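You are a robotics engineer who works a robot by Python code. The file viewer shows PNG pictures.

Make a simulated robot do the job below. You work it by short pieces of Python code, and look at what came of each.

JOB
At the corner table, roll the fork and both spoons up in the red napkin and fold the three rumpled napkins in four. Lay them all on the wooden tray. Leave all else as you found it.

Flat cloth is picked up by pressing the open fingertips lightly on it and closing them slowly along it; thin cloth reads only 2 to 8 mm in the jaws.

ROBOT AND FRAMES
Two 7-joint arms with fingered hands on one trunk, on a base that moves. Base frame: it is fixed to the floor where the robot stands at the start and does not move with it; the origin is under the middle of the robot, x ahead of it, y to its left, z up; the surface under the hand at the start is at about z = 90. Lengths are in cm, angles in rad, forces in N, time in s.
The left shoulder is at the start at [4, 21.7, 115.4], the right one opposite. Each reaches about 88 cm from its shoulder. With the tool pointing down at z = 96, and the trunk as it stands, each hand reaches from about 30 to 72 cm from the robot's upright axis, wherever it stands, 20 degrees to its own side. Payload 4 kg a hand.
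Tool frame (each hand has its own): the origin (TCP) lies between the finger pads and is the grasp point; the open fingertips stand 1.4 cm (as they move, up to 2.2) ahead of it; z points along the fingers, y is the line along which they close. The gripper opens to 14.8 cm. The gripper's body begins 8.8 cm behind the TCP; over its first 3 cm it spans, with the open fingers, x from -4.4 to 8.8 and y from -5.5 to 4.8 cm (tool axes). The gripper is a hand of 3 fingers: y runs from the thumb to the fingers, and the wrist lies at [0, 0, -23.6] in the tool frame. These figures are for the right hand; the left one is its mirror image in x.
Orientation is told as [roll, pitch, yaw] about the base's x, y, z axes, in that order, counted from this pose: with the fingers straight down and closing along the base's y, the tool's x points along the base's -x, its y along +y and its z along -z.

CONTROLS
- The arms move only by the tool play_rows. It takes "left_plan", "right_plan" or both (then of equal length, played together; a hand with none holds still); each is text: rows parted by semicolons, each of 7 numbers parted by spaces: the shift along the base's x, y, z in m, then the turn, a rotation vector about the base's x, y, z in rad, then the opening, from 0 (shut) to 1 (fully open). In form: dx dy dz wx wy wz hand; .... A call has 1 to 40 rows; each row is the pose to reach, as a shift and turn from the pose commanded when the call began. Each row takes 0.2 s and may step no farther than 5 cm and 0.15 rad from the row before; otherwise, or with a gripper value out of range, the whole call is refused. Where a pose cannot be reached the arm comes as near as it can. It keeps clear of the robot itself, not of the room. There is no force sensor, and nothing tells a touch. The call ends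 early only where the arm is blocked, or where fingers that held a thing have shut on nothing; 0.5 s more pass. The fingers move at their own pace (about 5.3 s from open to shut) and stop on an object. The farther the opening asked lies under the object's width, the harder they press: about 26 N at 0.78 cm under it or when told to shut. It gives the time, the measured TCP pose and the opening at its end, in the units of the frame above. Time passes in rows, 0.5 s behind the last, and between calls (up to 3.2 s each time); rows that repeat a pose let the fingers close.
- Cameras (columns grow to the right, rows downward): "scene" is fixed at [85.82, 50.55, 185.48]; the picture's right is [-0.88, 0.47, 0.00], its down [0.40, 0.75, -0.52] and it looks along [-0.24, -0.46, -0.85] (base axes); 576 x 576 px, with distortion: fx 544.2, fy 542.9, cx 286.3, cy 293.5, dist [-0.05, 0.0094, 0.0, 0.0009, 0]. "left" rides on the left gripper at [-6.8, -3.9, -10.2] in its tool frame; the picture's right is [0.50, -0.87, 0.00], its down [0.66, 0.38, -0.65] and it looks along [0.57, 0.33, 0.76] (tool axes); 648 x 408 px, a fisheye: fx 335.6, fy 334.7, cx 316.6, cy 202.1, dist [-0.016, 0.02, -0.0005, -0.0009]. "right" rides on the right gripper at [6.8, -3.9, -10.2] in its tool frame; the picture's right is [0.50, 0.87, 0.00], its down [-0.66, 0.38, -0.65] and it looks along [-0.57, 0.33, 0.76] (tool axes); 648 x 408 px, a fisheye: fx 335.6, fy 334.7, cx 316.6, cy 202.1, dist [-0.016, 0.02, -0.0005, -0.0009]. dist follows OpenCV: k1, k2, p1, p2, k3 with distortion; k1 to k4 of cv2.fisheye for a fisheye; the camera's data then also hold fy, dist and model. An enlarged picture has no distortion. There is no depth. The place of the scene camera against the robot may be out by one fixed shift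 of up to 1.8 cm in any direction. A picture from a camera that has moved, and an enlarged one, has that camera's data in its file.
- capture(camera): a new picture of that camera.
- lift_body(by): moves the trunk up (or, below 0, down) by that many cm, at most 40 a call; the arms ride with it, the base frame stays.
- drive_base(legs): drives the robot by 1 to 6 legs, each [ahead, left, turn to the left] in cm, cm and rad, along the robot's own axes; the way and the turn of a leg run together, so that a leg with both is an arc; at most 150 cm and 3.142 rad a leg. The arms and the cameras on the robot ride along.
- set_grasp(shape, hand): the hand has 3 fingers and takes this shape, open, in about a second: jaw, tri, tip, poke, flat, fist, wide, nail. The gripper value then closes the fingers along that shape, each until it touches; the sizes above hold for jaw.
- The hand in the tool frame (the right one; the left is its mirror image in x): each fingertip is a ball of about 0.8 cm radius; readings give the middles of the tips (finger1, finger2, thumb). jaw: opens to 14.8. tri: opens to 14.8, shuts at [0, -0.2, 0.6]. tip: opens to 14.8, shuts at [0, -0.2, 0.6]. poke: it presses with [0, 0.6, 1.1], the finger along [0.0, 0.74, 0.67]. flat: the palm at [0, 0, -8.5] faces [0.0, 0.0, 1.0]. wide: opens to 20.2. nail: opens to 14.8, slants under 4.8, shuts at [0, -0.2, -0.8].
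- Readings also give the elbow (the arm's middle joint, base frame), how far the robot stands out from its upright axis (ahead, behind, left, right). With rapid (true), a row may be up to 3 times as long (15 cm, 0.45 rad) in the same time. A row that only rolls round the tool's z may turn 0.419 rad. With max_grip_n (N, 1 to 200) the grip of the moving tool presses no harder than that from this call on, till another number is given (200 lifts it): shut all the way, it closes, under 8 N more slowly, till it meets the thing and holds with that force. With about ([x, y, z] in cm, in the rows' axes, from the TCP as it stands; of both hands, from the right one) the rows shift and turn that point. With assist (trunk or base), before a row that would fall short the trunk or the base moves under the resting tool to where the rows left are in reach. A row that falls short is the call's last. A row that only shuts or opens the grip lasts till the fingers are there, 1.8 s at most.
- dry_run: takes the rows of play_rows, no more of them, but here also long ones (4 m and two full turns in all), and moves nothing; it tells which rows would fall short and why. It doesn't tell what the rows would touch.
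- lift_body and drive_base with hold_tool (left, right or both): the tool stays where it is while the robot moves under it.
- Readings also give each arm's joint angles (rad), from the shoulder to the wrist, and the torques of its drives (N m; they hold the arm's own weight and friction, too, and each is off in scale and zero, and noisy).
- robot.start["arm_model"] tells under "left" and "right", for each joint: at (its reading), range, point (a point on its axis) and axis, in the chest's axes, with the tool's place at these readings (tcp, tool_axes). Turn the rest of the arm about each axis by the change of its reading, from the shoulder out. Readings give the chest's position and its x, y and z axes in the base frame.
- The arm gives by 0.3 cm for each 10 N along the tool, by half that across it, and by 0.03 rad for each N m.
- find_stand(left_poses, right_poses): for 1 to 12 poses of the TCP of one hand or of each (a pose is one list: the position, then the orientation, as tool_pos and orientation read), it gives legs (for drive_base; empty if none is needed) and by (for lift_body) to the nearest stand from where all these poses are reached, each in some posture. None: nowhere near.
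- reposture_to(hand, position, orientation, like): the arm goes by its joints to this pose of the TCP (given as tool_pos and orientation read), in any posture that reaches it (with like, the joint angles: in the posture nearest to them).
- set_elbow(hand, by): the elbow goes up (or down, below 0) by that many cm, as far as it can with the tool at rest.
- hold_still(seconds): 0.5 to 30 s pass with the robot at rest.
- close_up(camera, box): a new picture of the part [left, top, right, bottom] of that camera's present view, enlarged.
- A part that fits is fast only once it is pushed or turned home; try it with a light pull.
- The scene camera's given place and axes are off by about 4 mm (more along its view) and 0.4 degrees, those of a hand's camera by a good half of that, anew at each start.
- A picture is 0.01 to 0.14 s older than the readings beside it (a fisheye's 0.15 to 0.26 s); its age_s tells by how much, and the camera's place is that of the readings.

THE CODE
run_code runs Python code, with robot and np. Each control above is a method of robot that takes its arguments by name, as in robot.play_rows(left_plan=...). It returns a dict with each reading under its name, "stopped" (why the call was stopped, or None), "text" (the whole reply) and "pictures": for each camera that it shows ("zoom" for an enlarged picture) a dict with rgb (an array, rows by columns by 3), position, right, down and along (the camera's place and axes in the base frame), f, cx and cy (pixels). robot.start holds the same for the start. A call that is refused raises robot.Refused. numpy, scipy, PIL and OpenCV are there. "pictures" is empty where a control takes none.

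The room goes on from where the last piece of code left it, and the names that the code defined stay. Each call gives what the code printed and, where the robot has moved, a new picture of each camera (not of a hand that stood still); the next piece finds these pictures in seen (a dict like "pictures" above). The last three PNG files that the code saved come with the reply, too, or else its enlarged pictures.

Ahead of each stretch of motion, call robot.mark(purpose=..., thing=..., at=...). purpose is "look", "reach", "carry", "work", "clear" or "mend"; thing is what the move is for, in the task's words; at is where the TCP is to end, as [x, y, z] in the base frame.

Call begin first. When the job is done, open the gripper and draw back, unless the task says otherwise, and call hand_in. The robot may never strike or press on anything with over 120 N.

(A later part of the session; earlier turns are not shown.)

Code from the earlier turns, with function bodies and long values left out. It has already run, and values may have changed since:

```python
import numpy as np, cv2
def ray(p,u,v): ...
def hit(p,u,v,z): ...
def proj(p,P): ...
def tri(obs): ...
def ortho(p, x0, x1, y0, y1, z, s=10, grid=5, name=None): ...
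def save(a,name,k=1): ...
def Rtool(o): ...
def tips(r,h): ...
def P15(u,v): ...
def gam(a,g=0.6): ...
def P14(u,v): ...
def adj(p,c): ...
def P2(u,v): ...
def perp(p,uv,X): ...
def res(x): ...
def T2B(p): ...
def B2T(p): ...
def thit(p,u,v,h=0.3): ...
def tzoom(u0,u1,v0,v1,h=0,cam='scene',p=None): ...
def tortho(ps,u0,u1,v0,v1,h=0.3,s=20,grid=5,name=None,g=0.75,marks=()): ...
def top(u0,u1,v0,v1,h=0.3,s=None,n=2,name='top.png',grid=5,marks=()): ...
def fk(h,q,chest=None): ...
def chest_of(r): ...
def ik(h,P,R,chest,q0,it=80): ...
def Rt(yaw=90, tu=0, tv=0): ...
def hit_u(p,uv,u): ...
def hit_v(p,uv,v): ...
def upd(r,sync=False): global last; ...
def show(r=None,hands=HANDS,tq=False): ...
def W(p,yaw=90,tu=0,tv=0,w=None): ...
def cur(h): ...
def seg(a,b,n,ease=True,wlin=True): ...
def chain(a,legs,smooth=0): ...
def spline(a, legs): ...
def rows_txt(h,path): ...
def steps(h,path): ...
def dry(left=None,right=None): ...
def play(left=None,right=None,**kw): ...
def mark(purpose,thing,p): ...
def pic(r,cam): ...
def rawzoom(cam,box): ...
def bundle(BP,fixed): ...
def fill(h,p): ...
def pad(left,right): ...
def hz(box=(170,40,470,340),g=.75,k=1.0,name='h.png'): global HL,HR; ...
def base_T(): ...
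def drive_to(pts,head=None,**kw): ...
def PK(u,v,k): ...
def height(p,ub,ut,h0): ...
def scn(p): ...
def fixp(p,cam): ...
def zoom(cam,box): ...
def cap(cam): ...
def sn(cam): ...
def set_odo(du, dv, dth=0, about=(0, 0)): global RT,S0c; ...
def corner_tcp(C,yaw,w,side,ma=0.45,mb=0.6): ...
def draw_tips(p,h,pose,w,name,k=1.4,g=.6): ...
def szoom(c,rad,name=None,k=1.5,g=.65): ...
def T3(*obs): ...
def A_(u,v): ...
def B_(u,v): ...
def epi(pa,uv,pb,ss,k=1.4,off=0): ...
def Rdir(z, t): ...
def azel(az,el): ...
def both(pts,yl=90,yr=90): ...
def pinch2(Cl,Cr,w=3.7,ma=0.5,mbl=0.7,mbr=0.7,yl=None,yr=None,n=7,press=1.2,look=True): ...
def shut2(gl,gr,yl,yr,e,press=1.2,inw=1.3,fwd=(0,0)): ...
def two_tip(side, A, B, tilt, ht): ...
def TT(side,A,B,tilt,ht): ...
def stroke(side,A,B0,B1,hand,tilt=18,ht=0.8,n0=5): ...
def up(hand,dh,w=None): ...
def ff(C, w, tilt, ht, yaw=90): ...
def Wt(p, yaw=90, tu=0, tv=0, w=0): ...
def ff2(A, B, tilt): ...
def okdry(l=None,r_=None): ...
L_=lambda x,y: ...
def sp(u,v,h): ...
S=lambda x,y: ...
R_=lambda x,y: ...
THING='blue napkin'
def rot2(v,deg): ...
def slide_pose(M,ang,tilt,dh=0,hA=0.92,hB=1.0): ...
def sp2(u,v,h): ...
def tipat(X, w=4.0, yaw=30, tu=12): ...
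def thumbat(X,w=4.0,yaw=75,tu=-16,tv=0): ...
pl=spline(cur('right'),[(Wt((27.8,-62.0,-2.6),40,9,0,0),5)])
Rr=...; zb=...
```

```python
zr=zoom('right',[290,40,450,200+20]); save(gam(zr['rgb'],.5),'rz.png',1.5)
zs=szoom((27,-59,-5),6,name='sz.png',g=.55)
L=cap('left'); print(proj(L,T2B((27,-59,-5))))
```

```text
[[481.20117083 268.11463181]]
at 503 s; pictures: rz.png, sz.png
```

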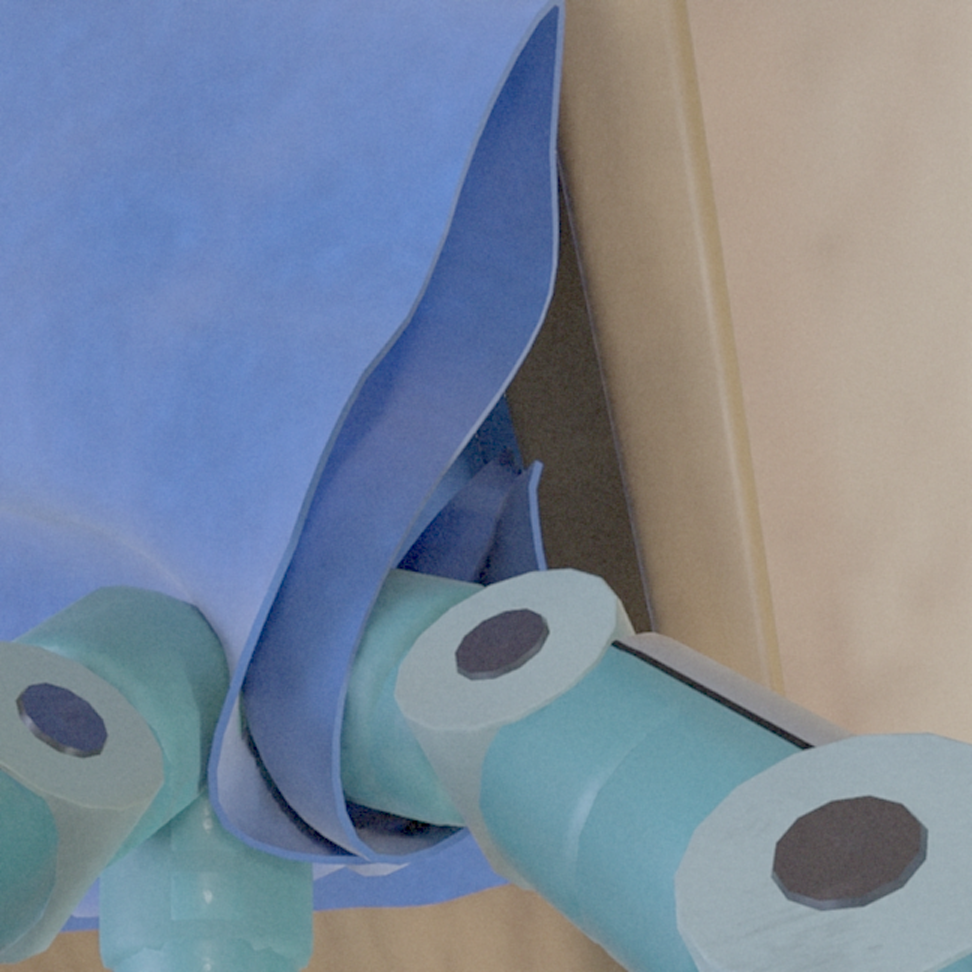

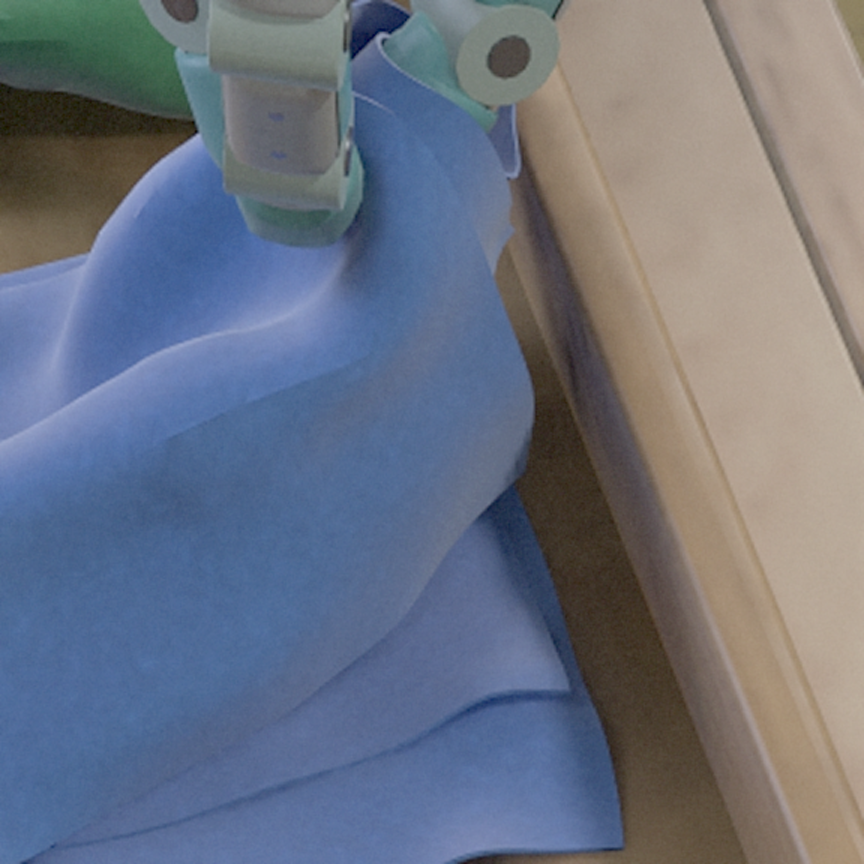

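```python
pl=spline(cur('right'),[(Wt((29.2,-61.0,0.6),30,10,0,0),4),(Wt((29.6,-58.0,1.0),20,10,0,0),4)])
if okdry(None,pl):
    mark('work',THING,(29.6,-58,1.0))
    r=play(right=pl,max_grip_n=7)
    show(hands=('right',))
    zb=szoom((31,-60,-4),12,name='blue_hang2.png')
    Rr=cap('right'); save(gam(Rr['rgb'],.7),'r.png',1.5)
```

```text
right 8 rows, max step 1.20 cm 0.044 rad
every row is in reach
right fingertips at the last pose, as now bent (base frame): [[50.5, -66.8, 90.7], [52.0, -66.9, 91.0], [51.6, -68.0, 90.9]]
t 504.7 stopped: None base [7.64, -42.84, -0.002] chest z 115.27
  right tcp [ 29.51 -58.04   1.61] err [ 0.02 -0.04  0.02] rot 0.004 w 0.0 tips [[28.57, -57.75, 0.65], [30.1, -57.5, 0.77], [29.89, -58.6, 0.86]]
     q [1.95, 0.88, -2.08, 2.2, -2.1, 1.46, 2.26] elb [ 18. -84.  33.]
at 505 s; pictures: scene, right, blue_hang2.png, r.png
```

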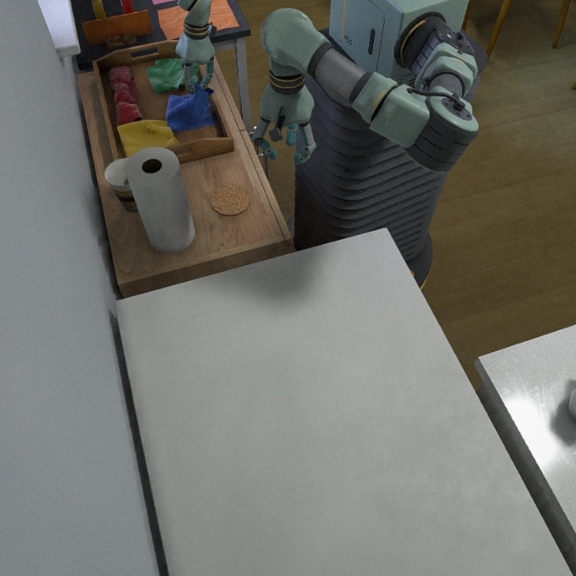

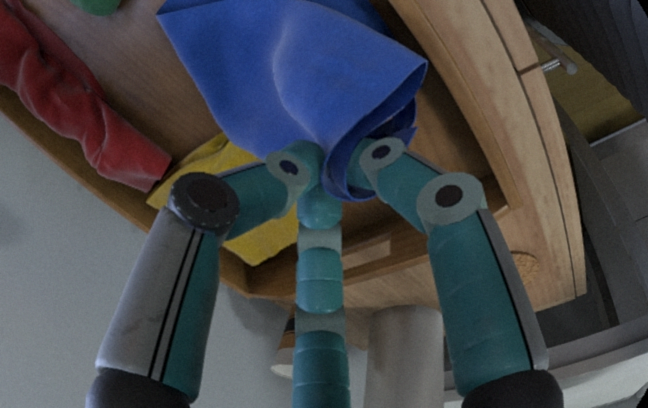

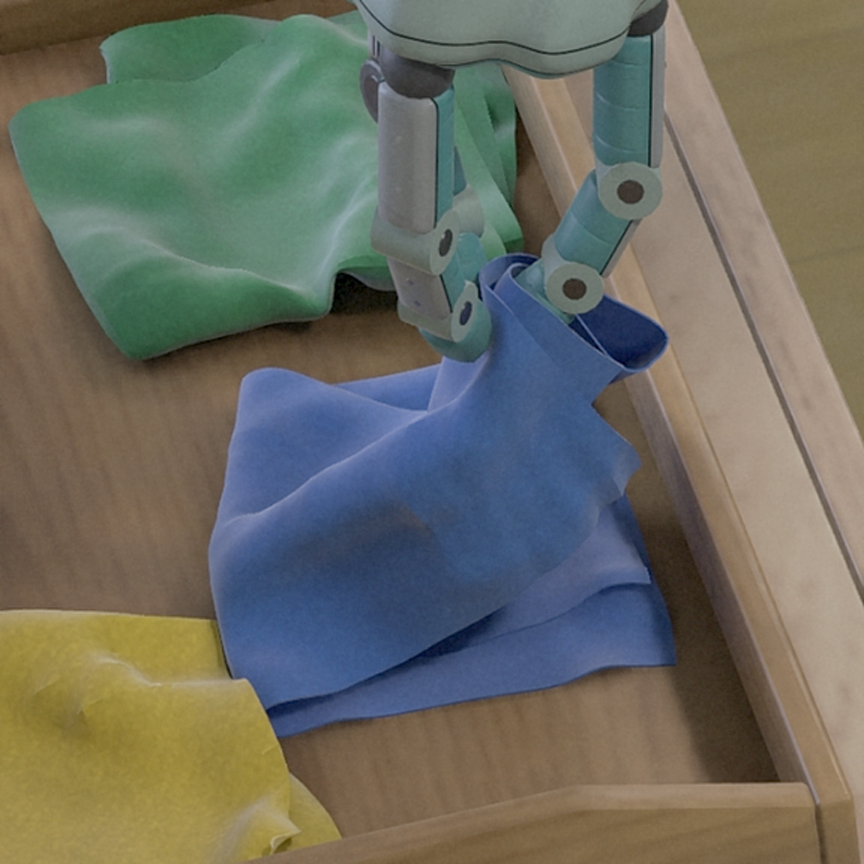

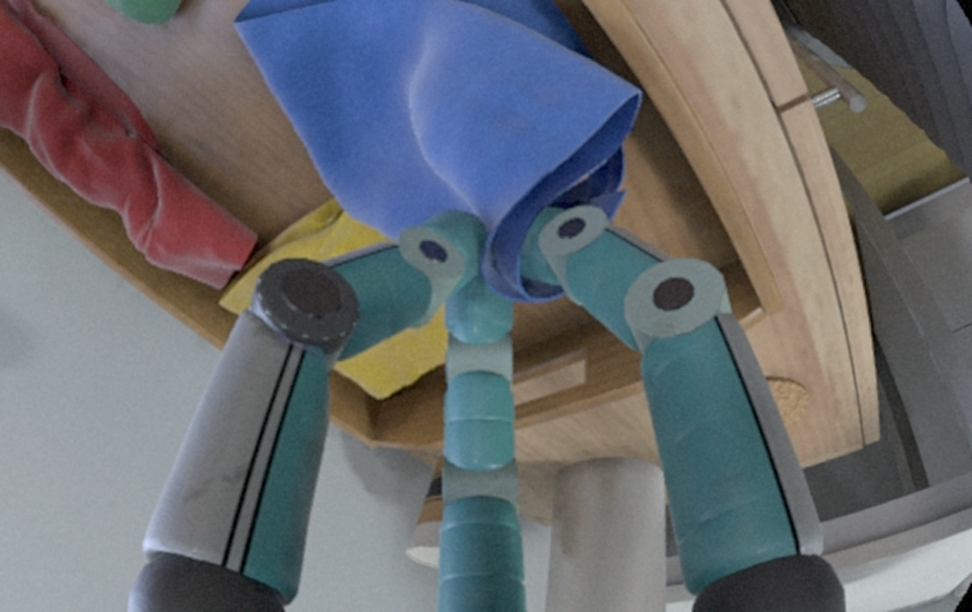

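```python
zr=zoom('right',[310,40,470,200]); save(gam(zr['rgb'],.5),'rz.png',1.5)
zs=szoom((28,-57,-3),6,name='sz.png',g=.55)
print(zr['rgb'].shape, zs['rgb'].shape)
```

```text
(648, 648, 3) (576, 576, 3)
at 505 s; pictures: rz.png, sz.png
```

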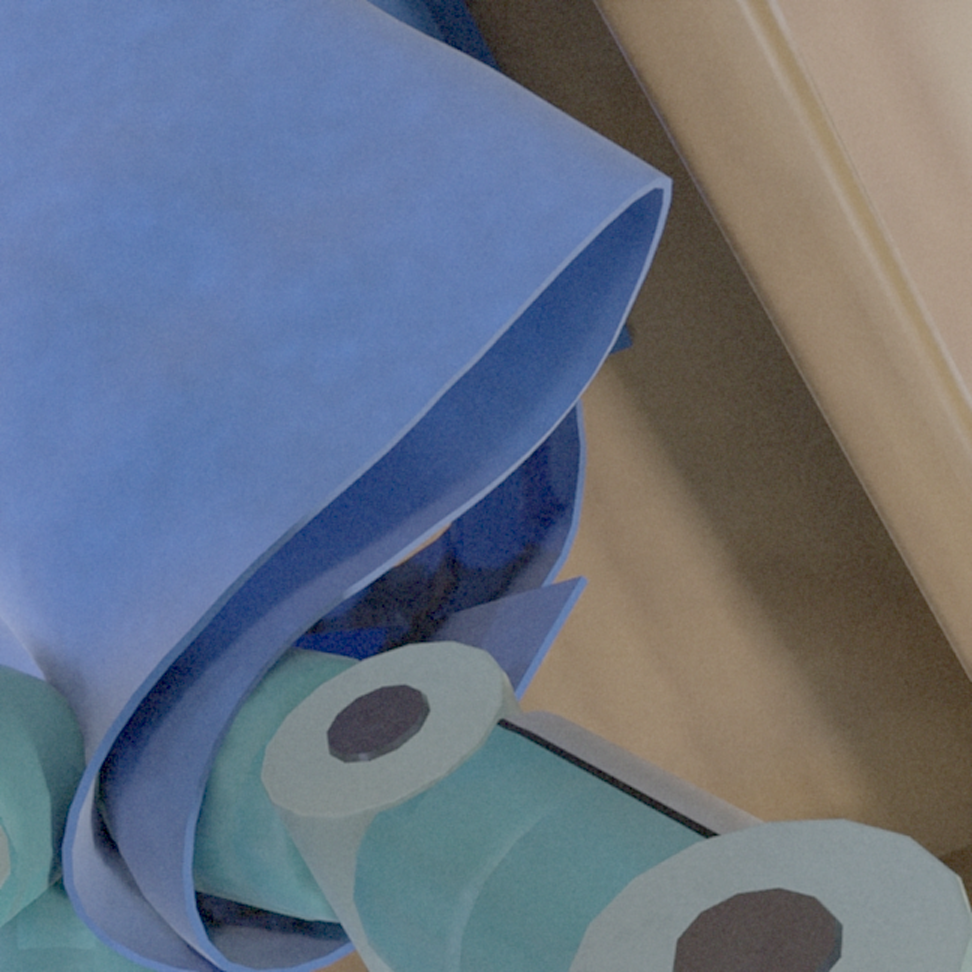

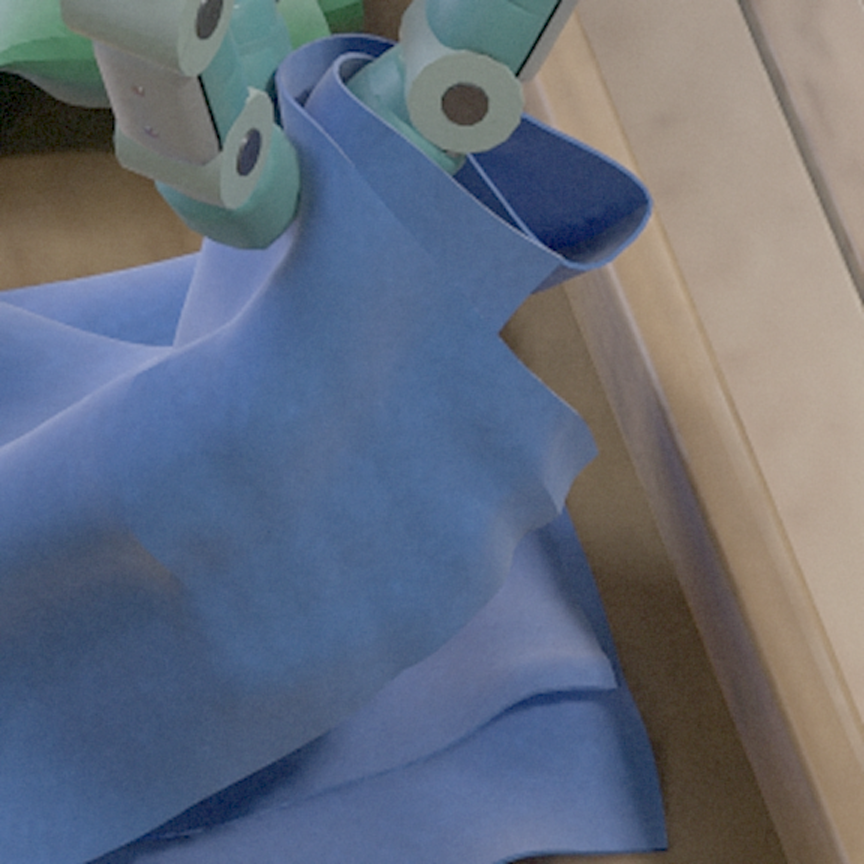

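```python
pl=spline(cur('right'),[(Wt((28.8,-57.2,-2.2),20,8,0,0),4),(Wt((28.4,-58.0,-4.4),20,7,0,0),3),(Wt((28.0,-62.6,-5.4),24,6,0,0),6)])
if okdry(None,pl):
    mark('work',THING,(28,-62.6,-5.4))
    r=play(right=pl,max_grip_n=7)
    show(hands=('right',))
    zb=szoom((31,-60,-6),12,name='blue_hang2.png')
    Rr=cap('right'); save(gam(Rr['rgb'],.7),'r.png',1.5)
```

```text
right 13 rows, max step 1.05 cm 0.012 rad
every row is in reach
right fingertips at the last pose, as now bent (base frame): [[48.1, -71.2, 84.4], [49.6, -71.1, 84.5], [49.3, -72.1, 84.5]]
t 508.0 stopped: None base [7.64, -42.84, -0.002] chest z 115.25
  right tcp [ 27.9  -62.66  -4.77] err [-0.04 -0.06  0.03] rot 0.004 w 0.0 tips [[26.87, -62.45, -5.66], [28.48, -62.2, -5.56], [28.26, -63.2, -5.54]]
     q [1.85, 0.98, -2.17, 2.18, -2.15, 1.37, 2.13] elb [ 16. -87.  30.]
at 508 s; pictures: scene, right, blue_hang2.png, r.png
```

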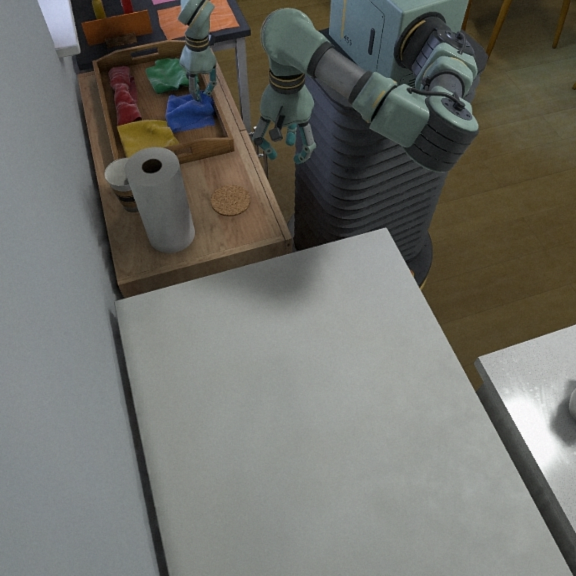

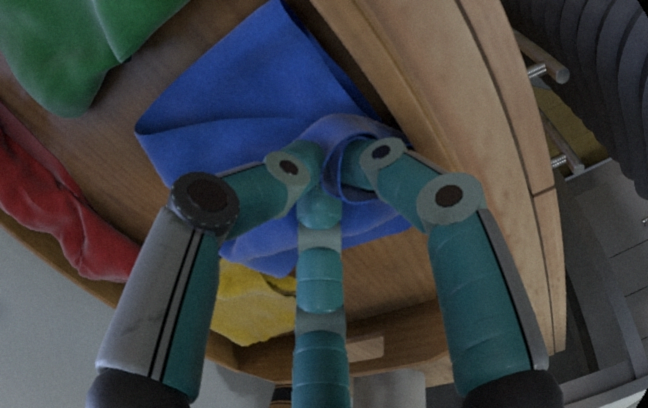

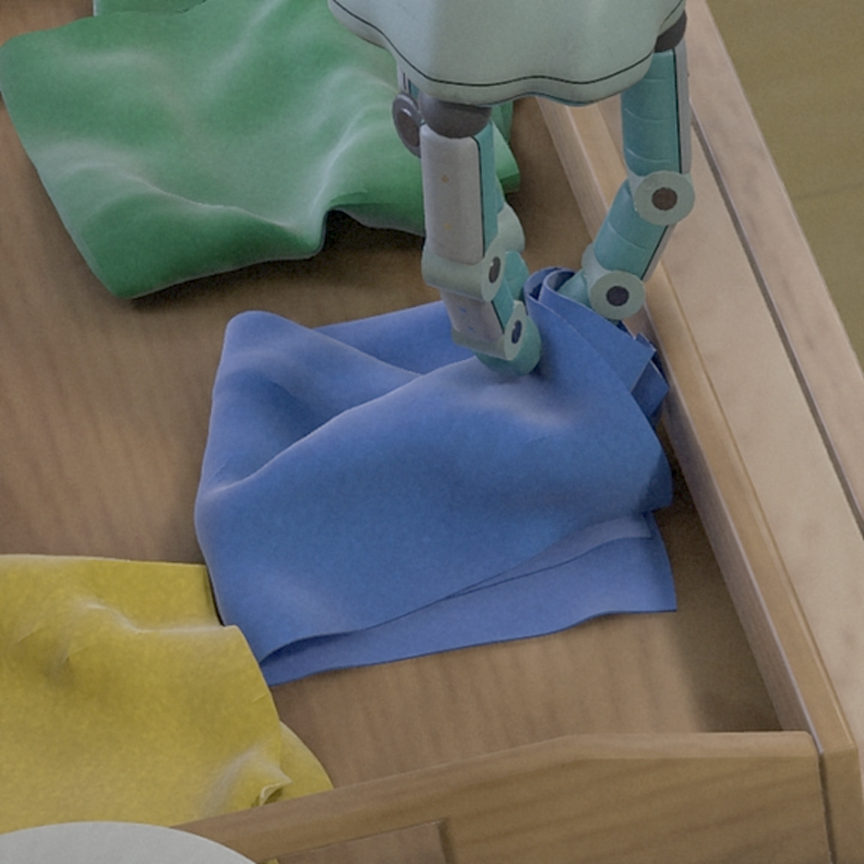

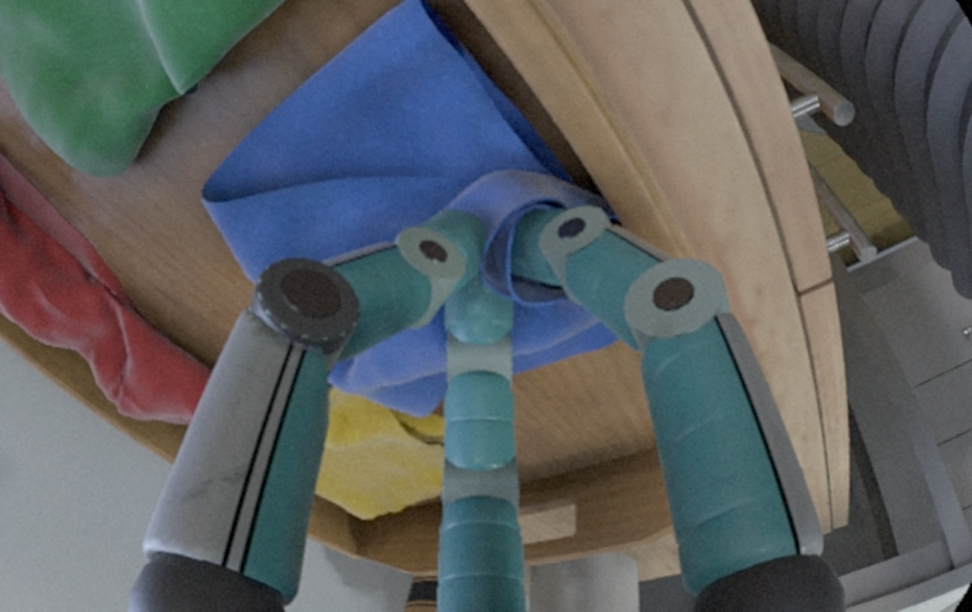

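```python
pl=spline(cur('right'),[(Wt((29.4,-62.8,-3.2),36,8,0,0),4),(Wt((29.8,-63.0,-1.8),50,9,0,0),4)])
if okdry(None,pl):
    mark('mend',THING,(29.8,-63,-1.8))
    r=play(right=pl,max_grip_n=7)
    show(hands=('right',))
    zb=szoom((31,-60,-6),12,name='blue_hang2.png')
    Rr=cap('right'); save(gam(Rr['rgb'],.7),'r.png',1.5)
```

```text
right 8 rows, max step 0.77 cm 0.061 rad
every row is in reach
right fingertips at the last pose, as now bent (base frame): [[49.8, -72.4, 87.9], [51.2, -71.7, 88.1], [51.2, -72.7, 88.2]]
t 510.1 stopped: None base [7.64, -42.84, -0.002] chest z 115.15
  right tcp [ 29.74 -63.06  -1.17] err [ 0.03 -0.06  0.04] rot 0.004 w 0.0 tips [[28.78, -63.35, -2.11], [30.01, -62.42, -2.0], [30.35, -63.42, -1.89]]
     q [1.95, 1.0, -2.17, 2.17, -2.12, 1.4, 1.63] elb [ 15. -87.  32.]
at 510 s; pictures: scene, right, blue_hang2.png, r.png
```

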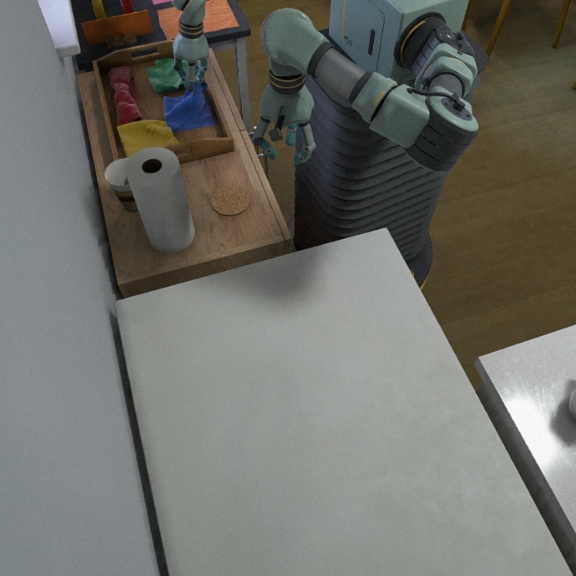

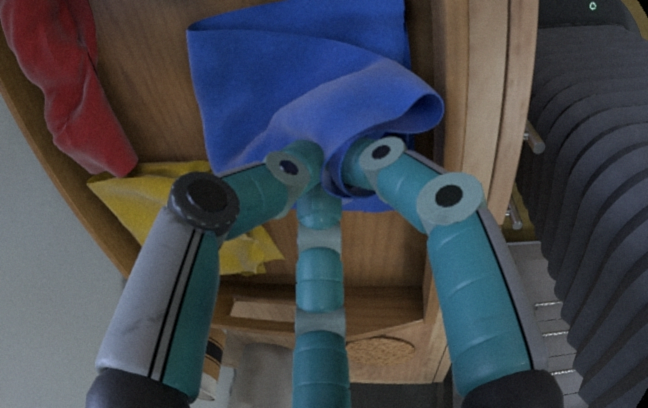

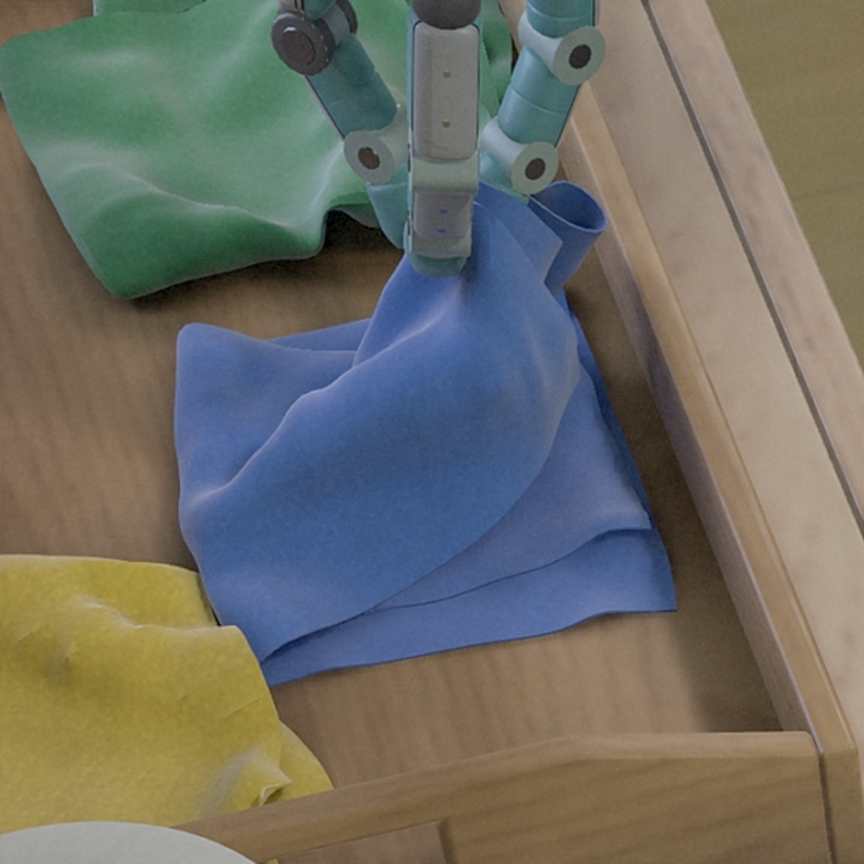

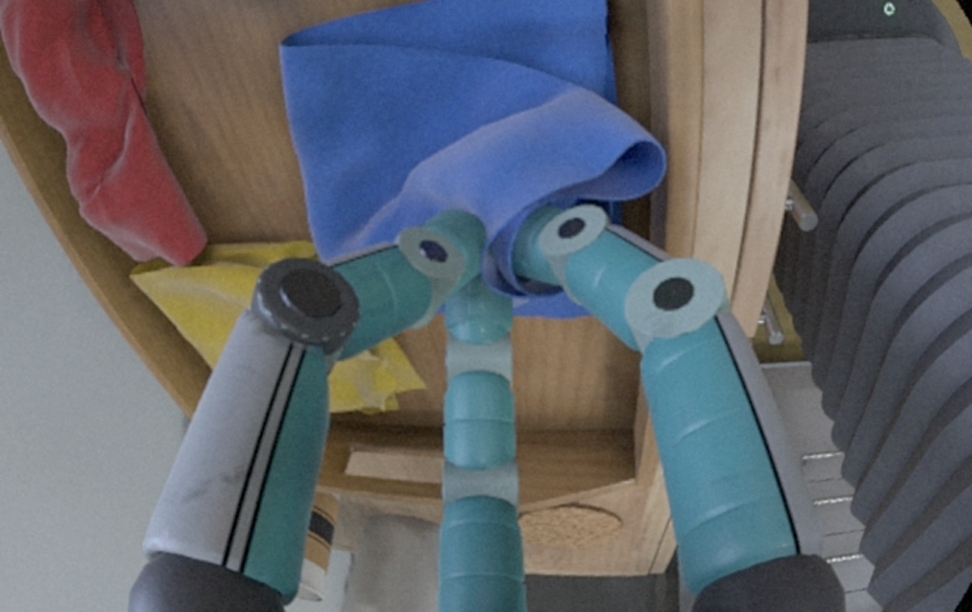

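```python
pl=spline(cur('right'),[(Wt((29.6,-61.5,0.6),48,10,0,0),3),(Wt((30.6,-58.0,1.0),26,10,0,0),5)])
if okdry(None,pl):
    mark('mend',THING,(30.6,-58,1.0))
    r=play(right=pl,max_grip_n=7)
    show(hands=('right',))
    zb=szoom((31,-60,-4),12,name='blue_hang2.png')
    Rr=cap('right'); save(gam(Rr['rgb'],.7),'r.png',1.5)
```

```text
right 8 rows, max step 1.16 cm 0.077 rad
every row is in reach
right fingertips at the last pose, as now bent (base frame): [[51.4, -67.1, 90.7], [52.9, -67.0, 91.0], [52.6, -68.0, 91.0]]
t 512.4 stopped: None base [7.64, -42.84, -0.002] chest z 115.15
  right tcp [ 30.51 -58.09   1.6 ] err [ 0.02 -0.09  0.01] rot 0.004 w 0.0 tips [[29.55, -57.92, 0.64], [31.16, -57.65, 0.8], [30.95, -58.62, 0.86]]
     q [1.91, 0.88, -2.02, 2.16, -2.12, 1.51, 2.11] elb [ 18. -84.  32.]
at 513 s; pictures: scene, right, blue_hang2.png, r.png
```

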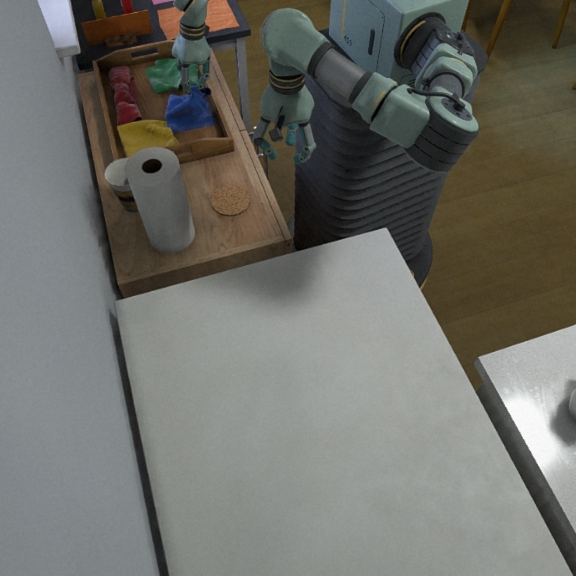

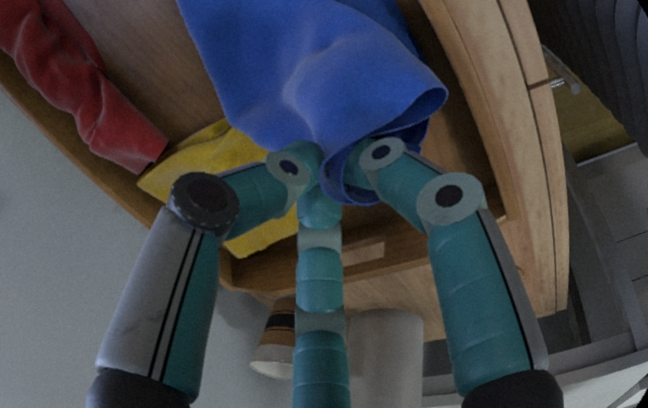

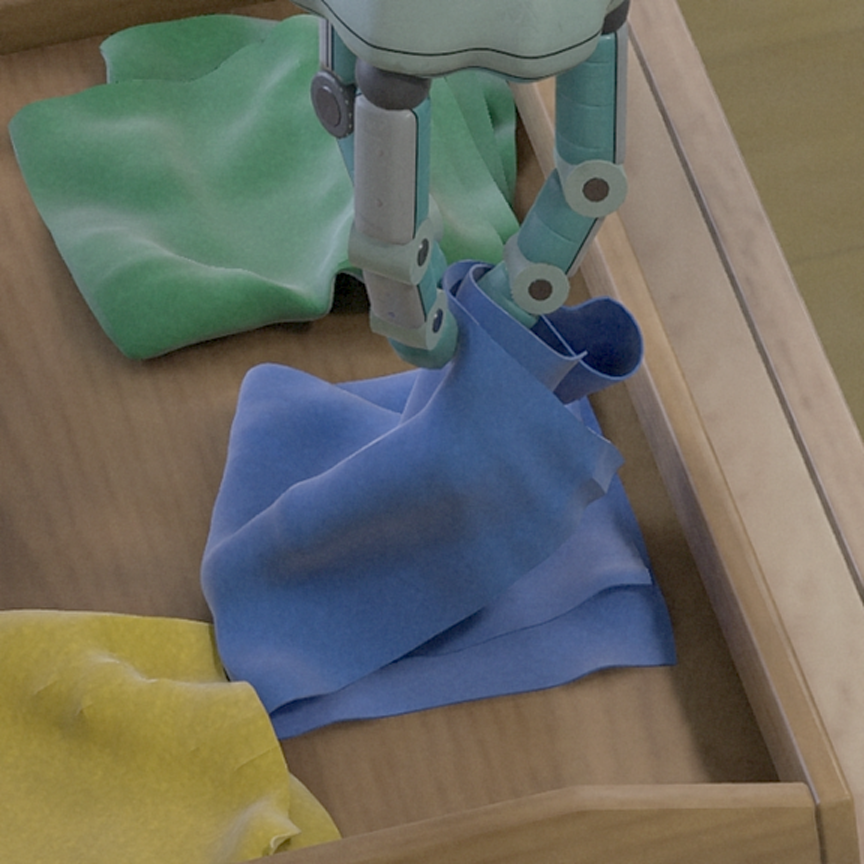

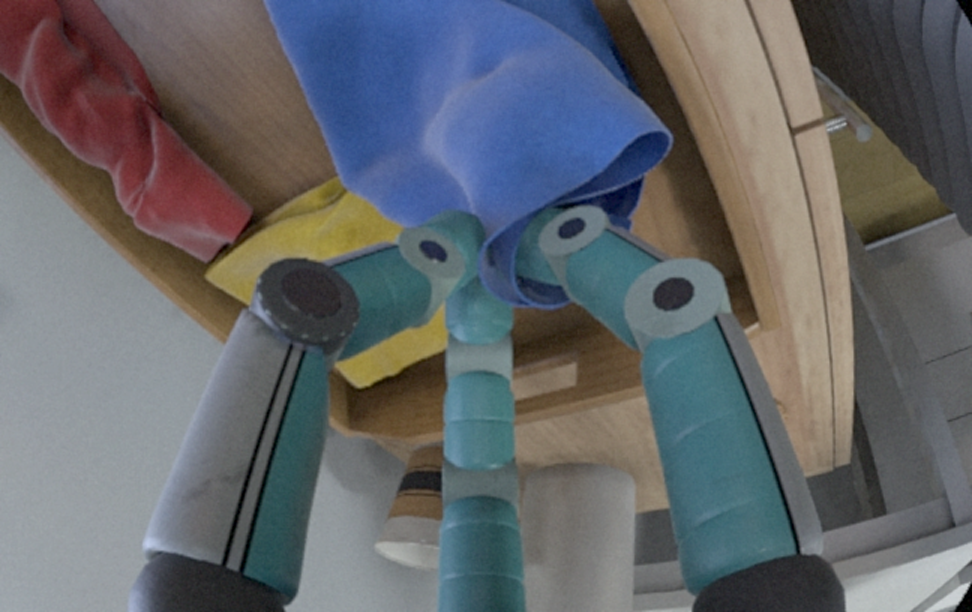

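```python
pl=spline(cur('right'),[(Wt((30.9,-57.2,-1.8),24,8,0,0),3),(Wt((30.8,-58.0,-4.0),27,6,0,0),3),(Wt((30.3,-60.5,-4.4),40,4,0,0),3),(Wt((29.3,-62.2,-4.4),54,2,0,0),4)])
if okdry(None,pl):
    mark('mend',THING,(29.3,-62.2,-4.4))
    r=play(right=pl,max_grip_n=7)
    show(hands=('right',))
    zb=szoom((31,-60,-6),12,name='blue_hang2.png')
    Rr=cap('right'); save(gam(Rr['rgb'],.7),'r.png',1.5)
```

```text
right 13 rows, max step 1.11 cm 0.077 rad
every row is in reach
right fingertips at the last pose, as now bent (base frame): [[49.4, -71.6, 85.5], [50.7, -70.8, 85.5], [50.9, -71.8, 85.5]]
t 515.9 stopped: None base [7.64, -42.84, -0.002] chest z 115.23
  right tcp [ 29.32 -62.29  -3.74] err [ 0.04 -0.09  0.06] rot 0.004 w 0.0 tips [[28.28, -62.67, -4.56], [29.4, -61.65, -4.54], [29.86, -62.62, -4.52]]
     q [1.86, 0.95, -2.15, 2.07, -2.02, 1.4, 1.48] elb [ 17. -86.  30.]
at 516 s; pictures: scene, right, blue_hang2.png, r.png
```

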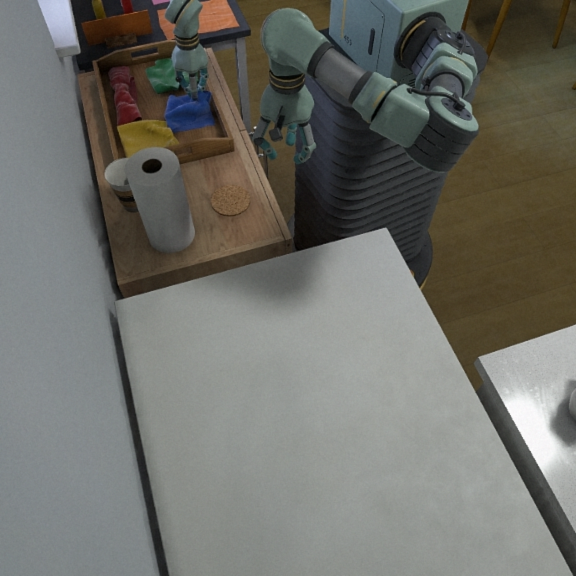

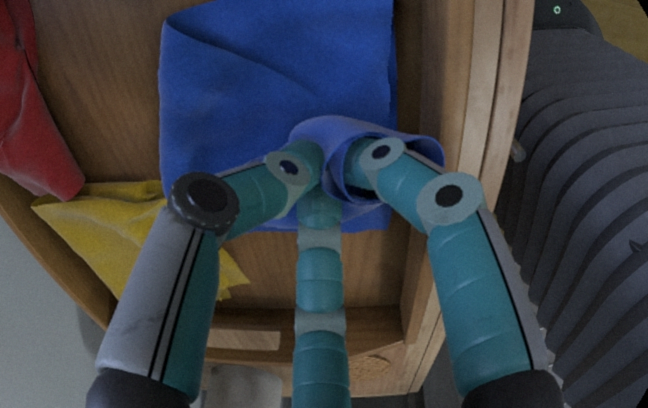

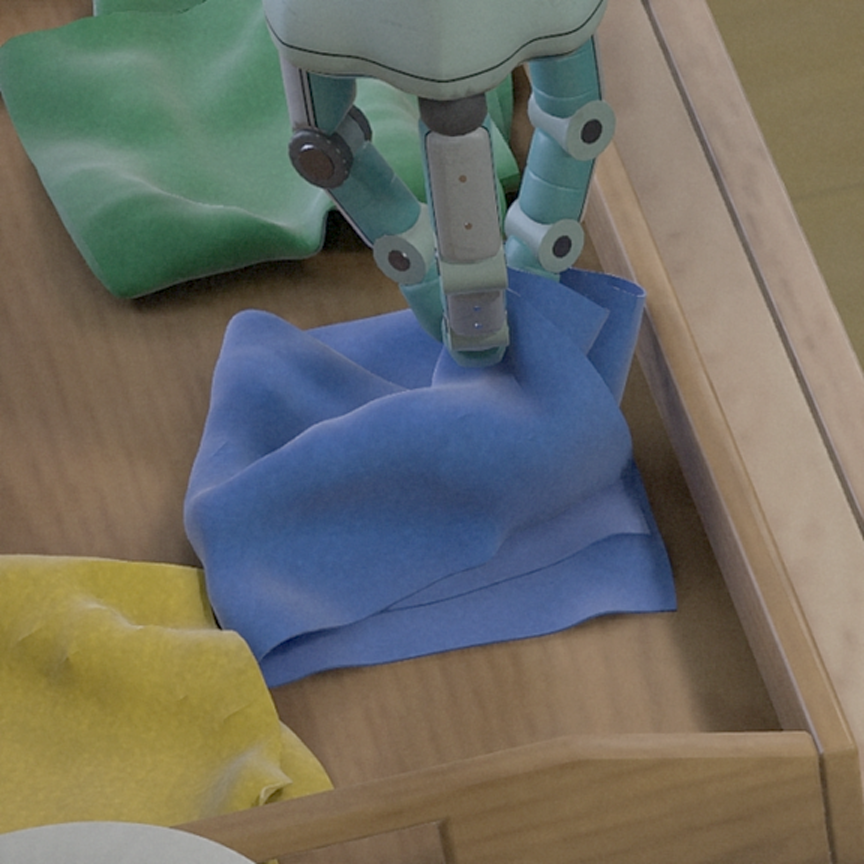

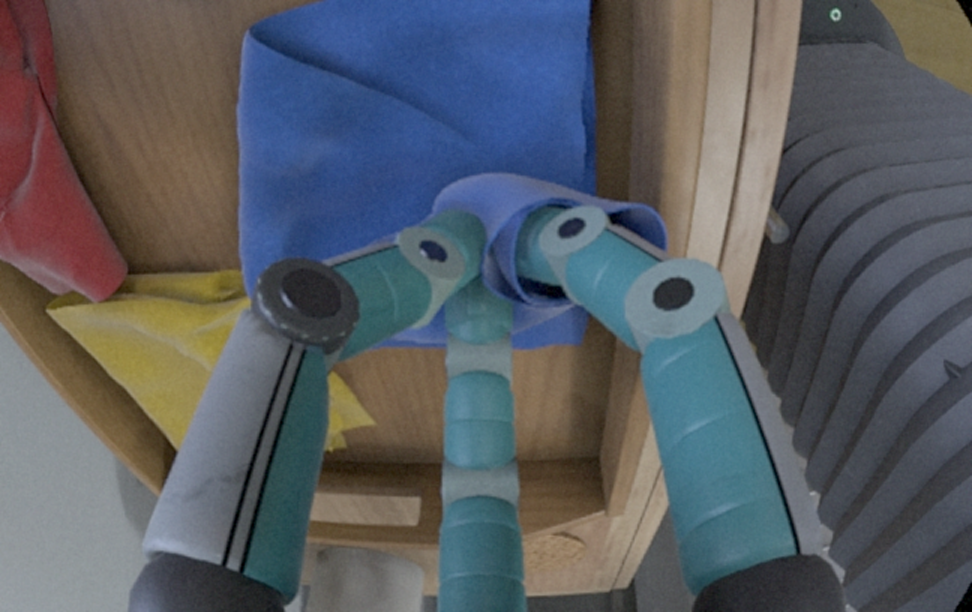

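```python
pl=spline(cur('right'),[(Wt((30.0,-62.6,-1.0),48,-6,0,0),3),(Wt((29.8,-62.6,0.6),42,-18,0,0),3),(Wt((28.0,-62.0,-1.2),34,-32,0,0),4)])
if okdry(None,pl):
    mark('mend',THING,(28,-62,-1.2))
    r=play(right=pl,max_grip_n=7)
    show(hands=('right',))
    zb=szoom((31,-60,-4),12,name='blue_hang2.png')
    Rr=cap('right'); save(gam(Rr['rgb'],.7),'r.png',1.5)
```

```text
right 10 rows, max step 1.43 cm 0.078 rad
every row is in reach
right fingertips at the last pose, as now bent (base frame): [[48.2, -70.8, 89.3], [49.5, -70.4, 88.6], [49.3, -71.5, 88.6]]
t 518.5 stopped: None base [7.64, -42.84, -0.002] chest z 115.21
  right tcp [ 28.39 -62.08  -0.63] err [ 0.08 -0.08  0.06] rot 0.003 w 0.0 tips [[27.02, -62.07, -0.7], [28.3, -61.53, -1.48], [28.32, -62.62, -1.55]]
     q [1.83, 0.73, -2.2, 1.53, -1.52, 1.85, 1.14] elb [ 21. -79.  31.]
at 519 s; pictures: scene, right, blue_hang2.png, r.png
```

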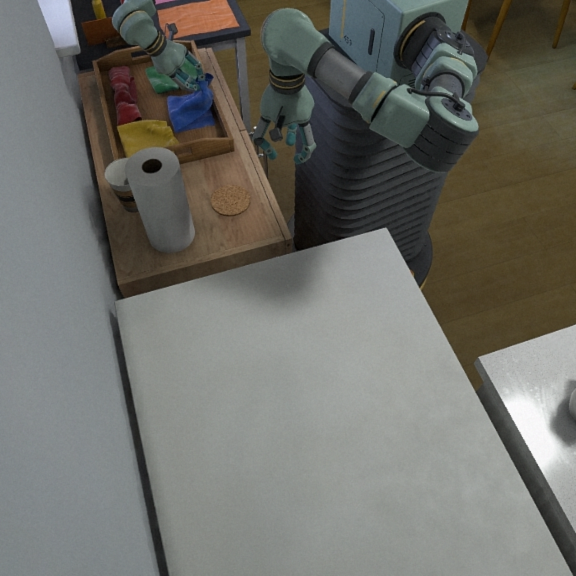

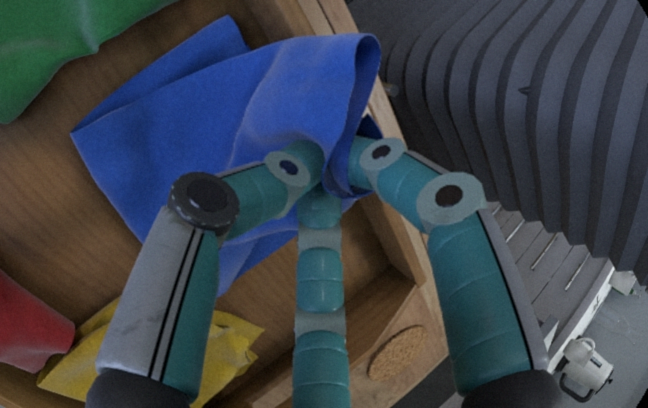

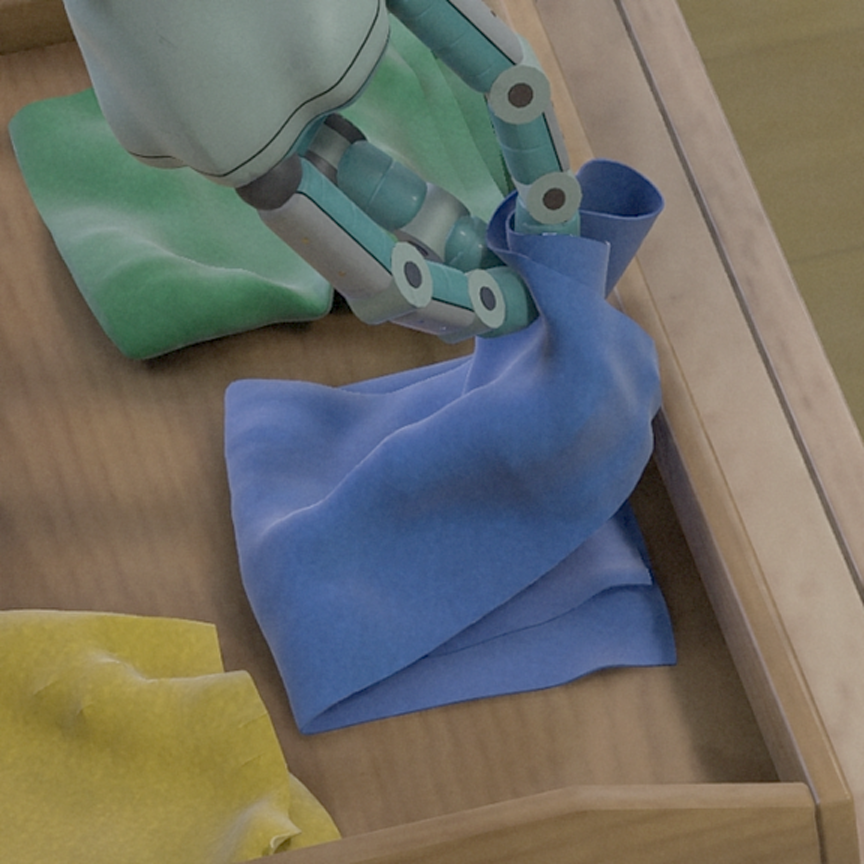

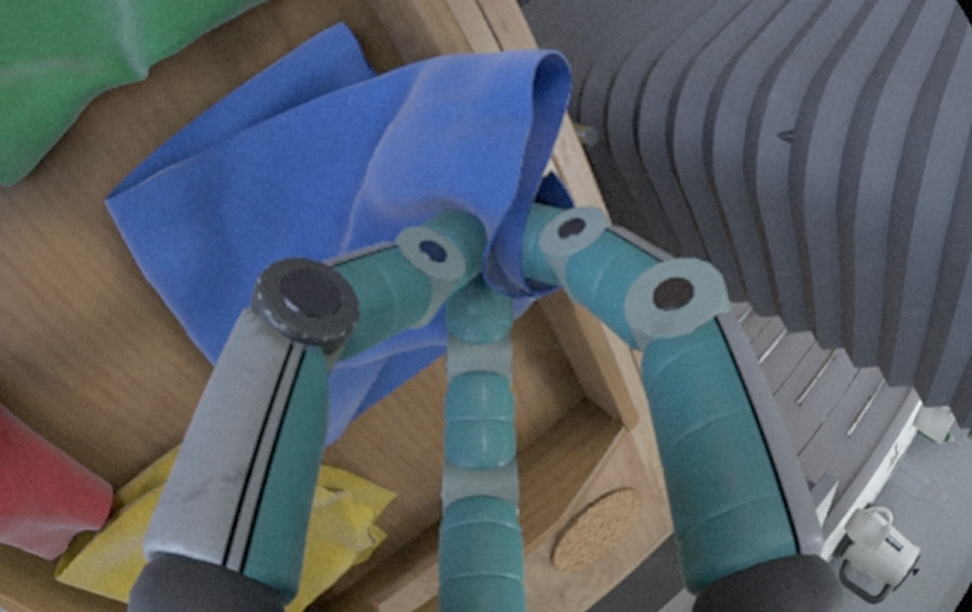

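```python
pl=spline(cur('right'),[(Wt((28.8,-60.8,-0.8),-2,-34,0,0),6)])
if okdry(None,pl):
    mark('mend',THING,(28.8,-60.8,-0.8))
    r=play(right=pl,max_grip_n=7)
    show(hands=('right',))
    zb=szoom((31,-60,-4),12,name='blue_hang2.png')
    Rr=cap('right'); save(gam(Rr['rgb'],.7),'r.png',1.5)
```

```text
right 6 rows, max step 0.25 cm 0.105 rad
every row is in reach
right fingertips at the last pose, as now bent (base frame): [[49.4, -69.1, 89.6], [50.6, -69.8, 88.8], [49.9, -70.6, 89.2]]
t 520.2 stopped: None base [7.64, -42.84, -0.002] chest z 115.21
  right tcp [ 29.18 -60.83  -0.29] err [ 0.05 -0.03  0.01] rot 0.001 w 0.0 tips [[28.0, -60.16, -0.43], [29.27, -60.6, -1.27], [28.72, -61.38, -0.89]]
     q [1.82, 0.67, -2.21, 1.45, -1.49, 1.89, 1.71] elb [ 22. -77.  31.]
at 520 s; pictures: scene, right, blue_hang2.png, r.png
```

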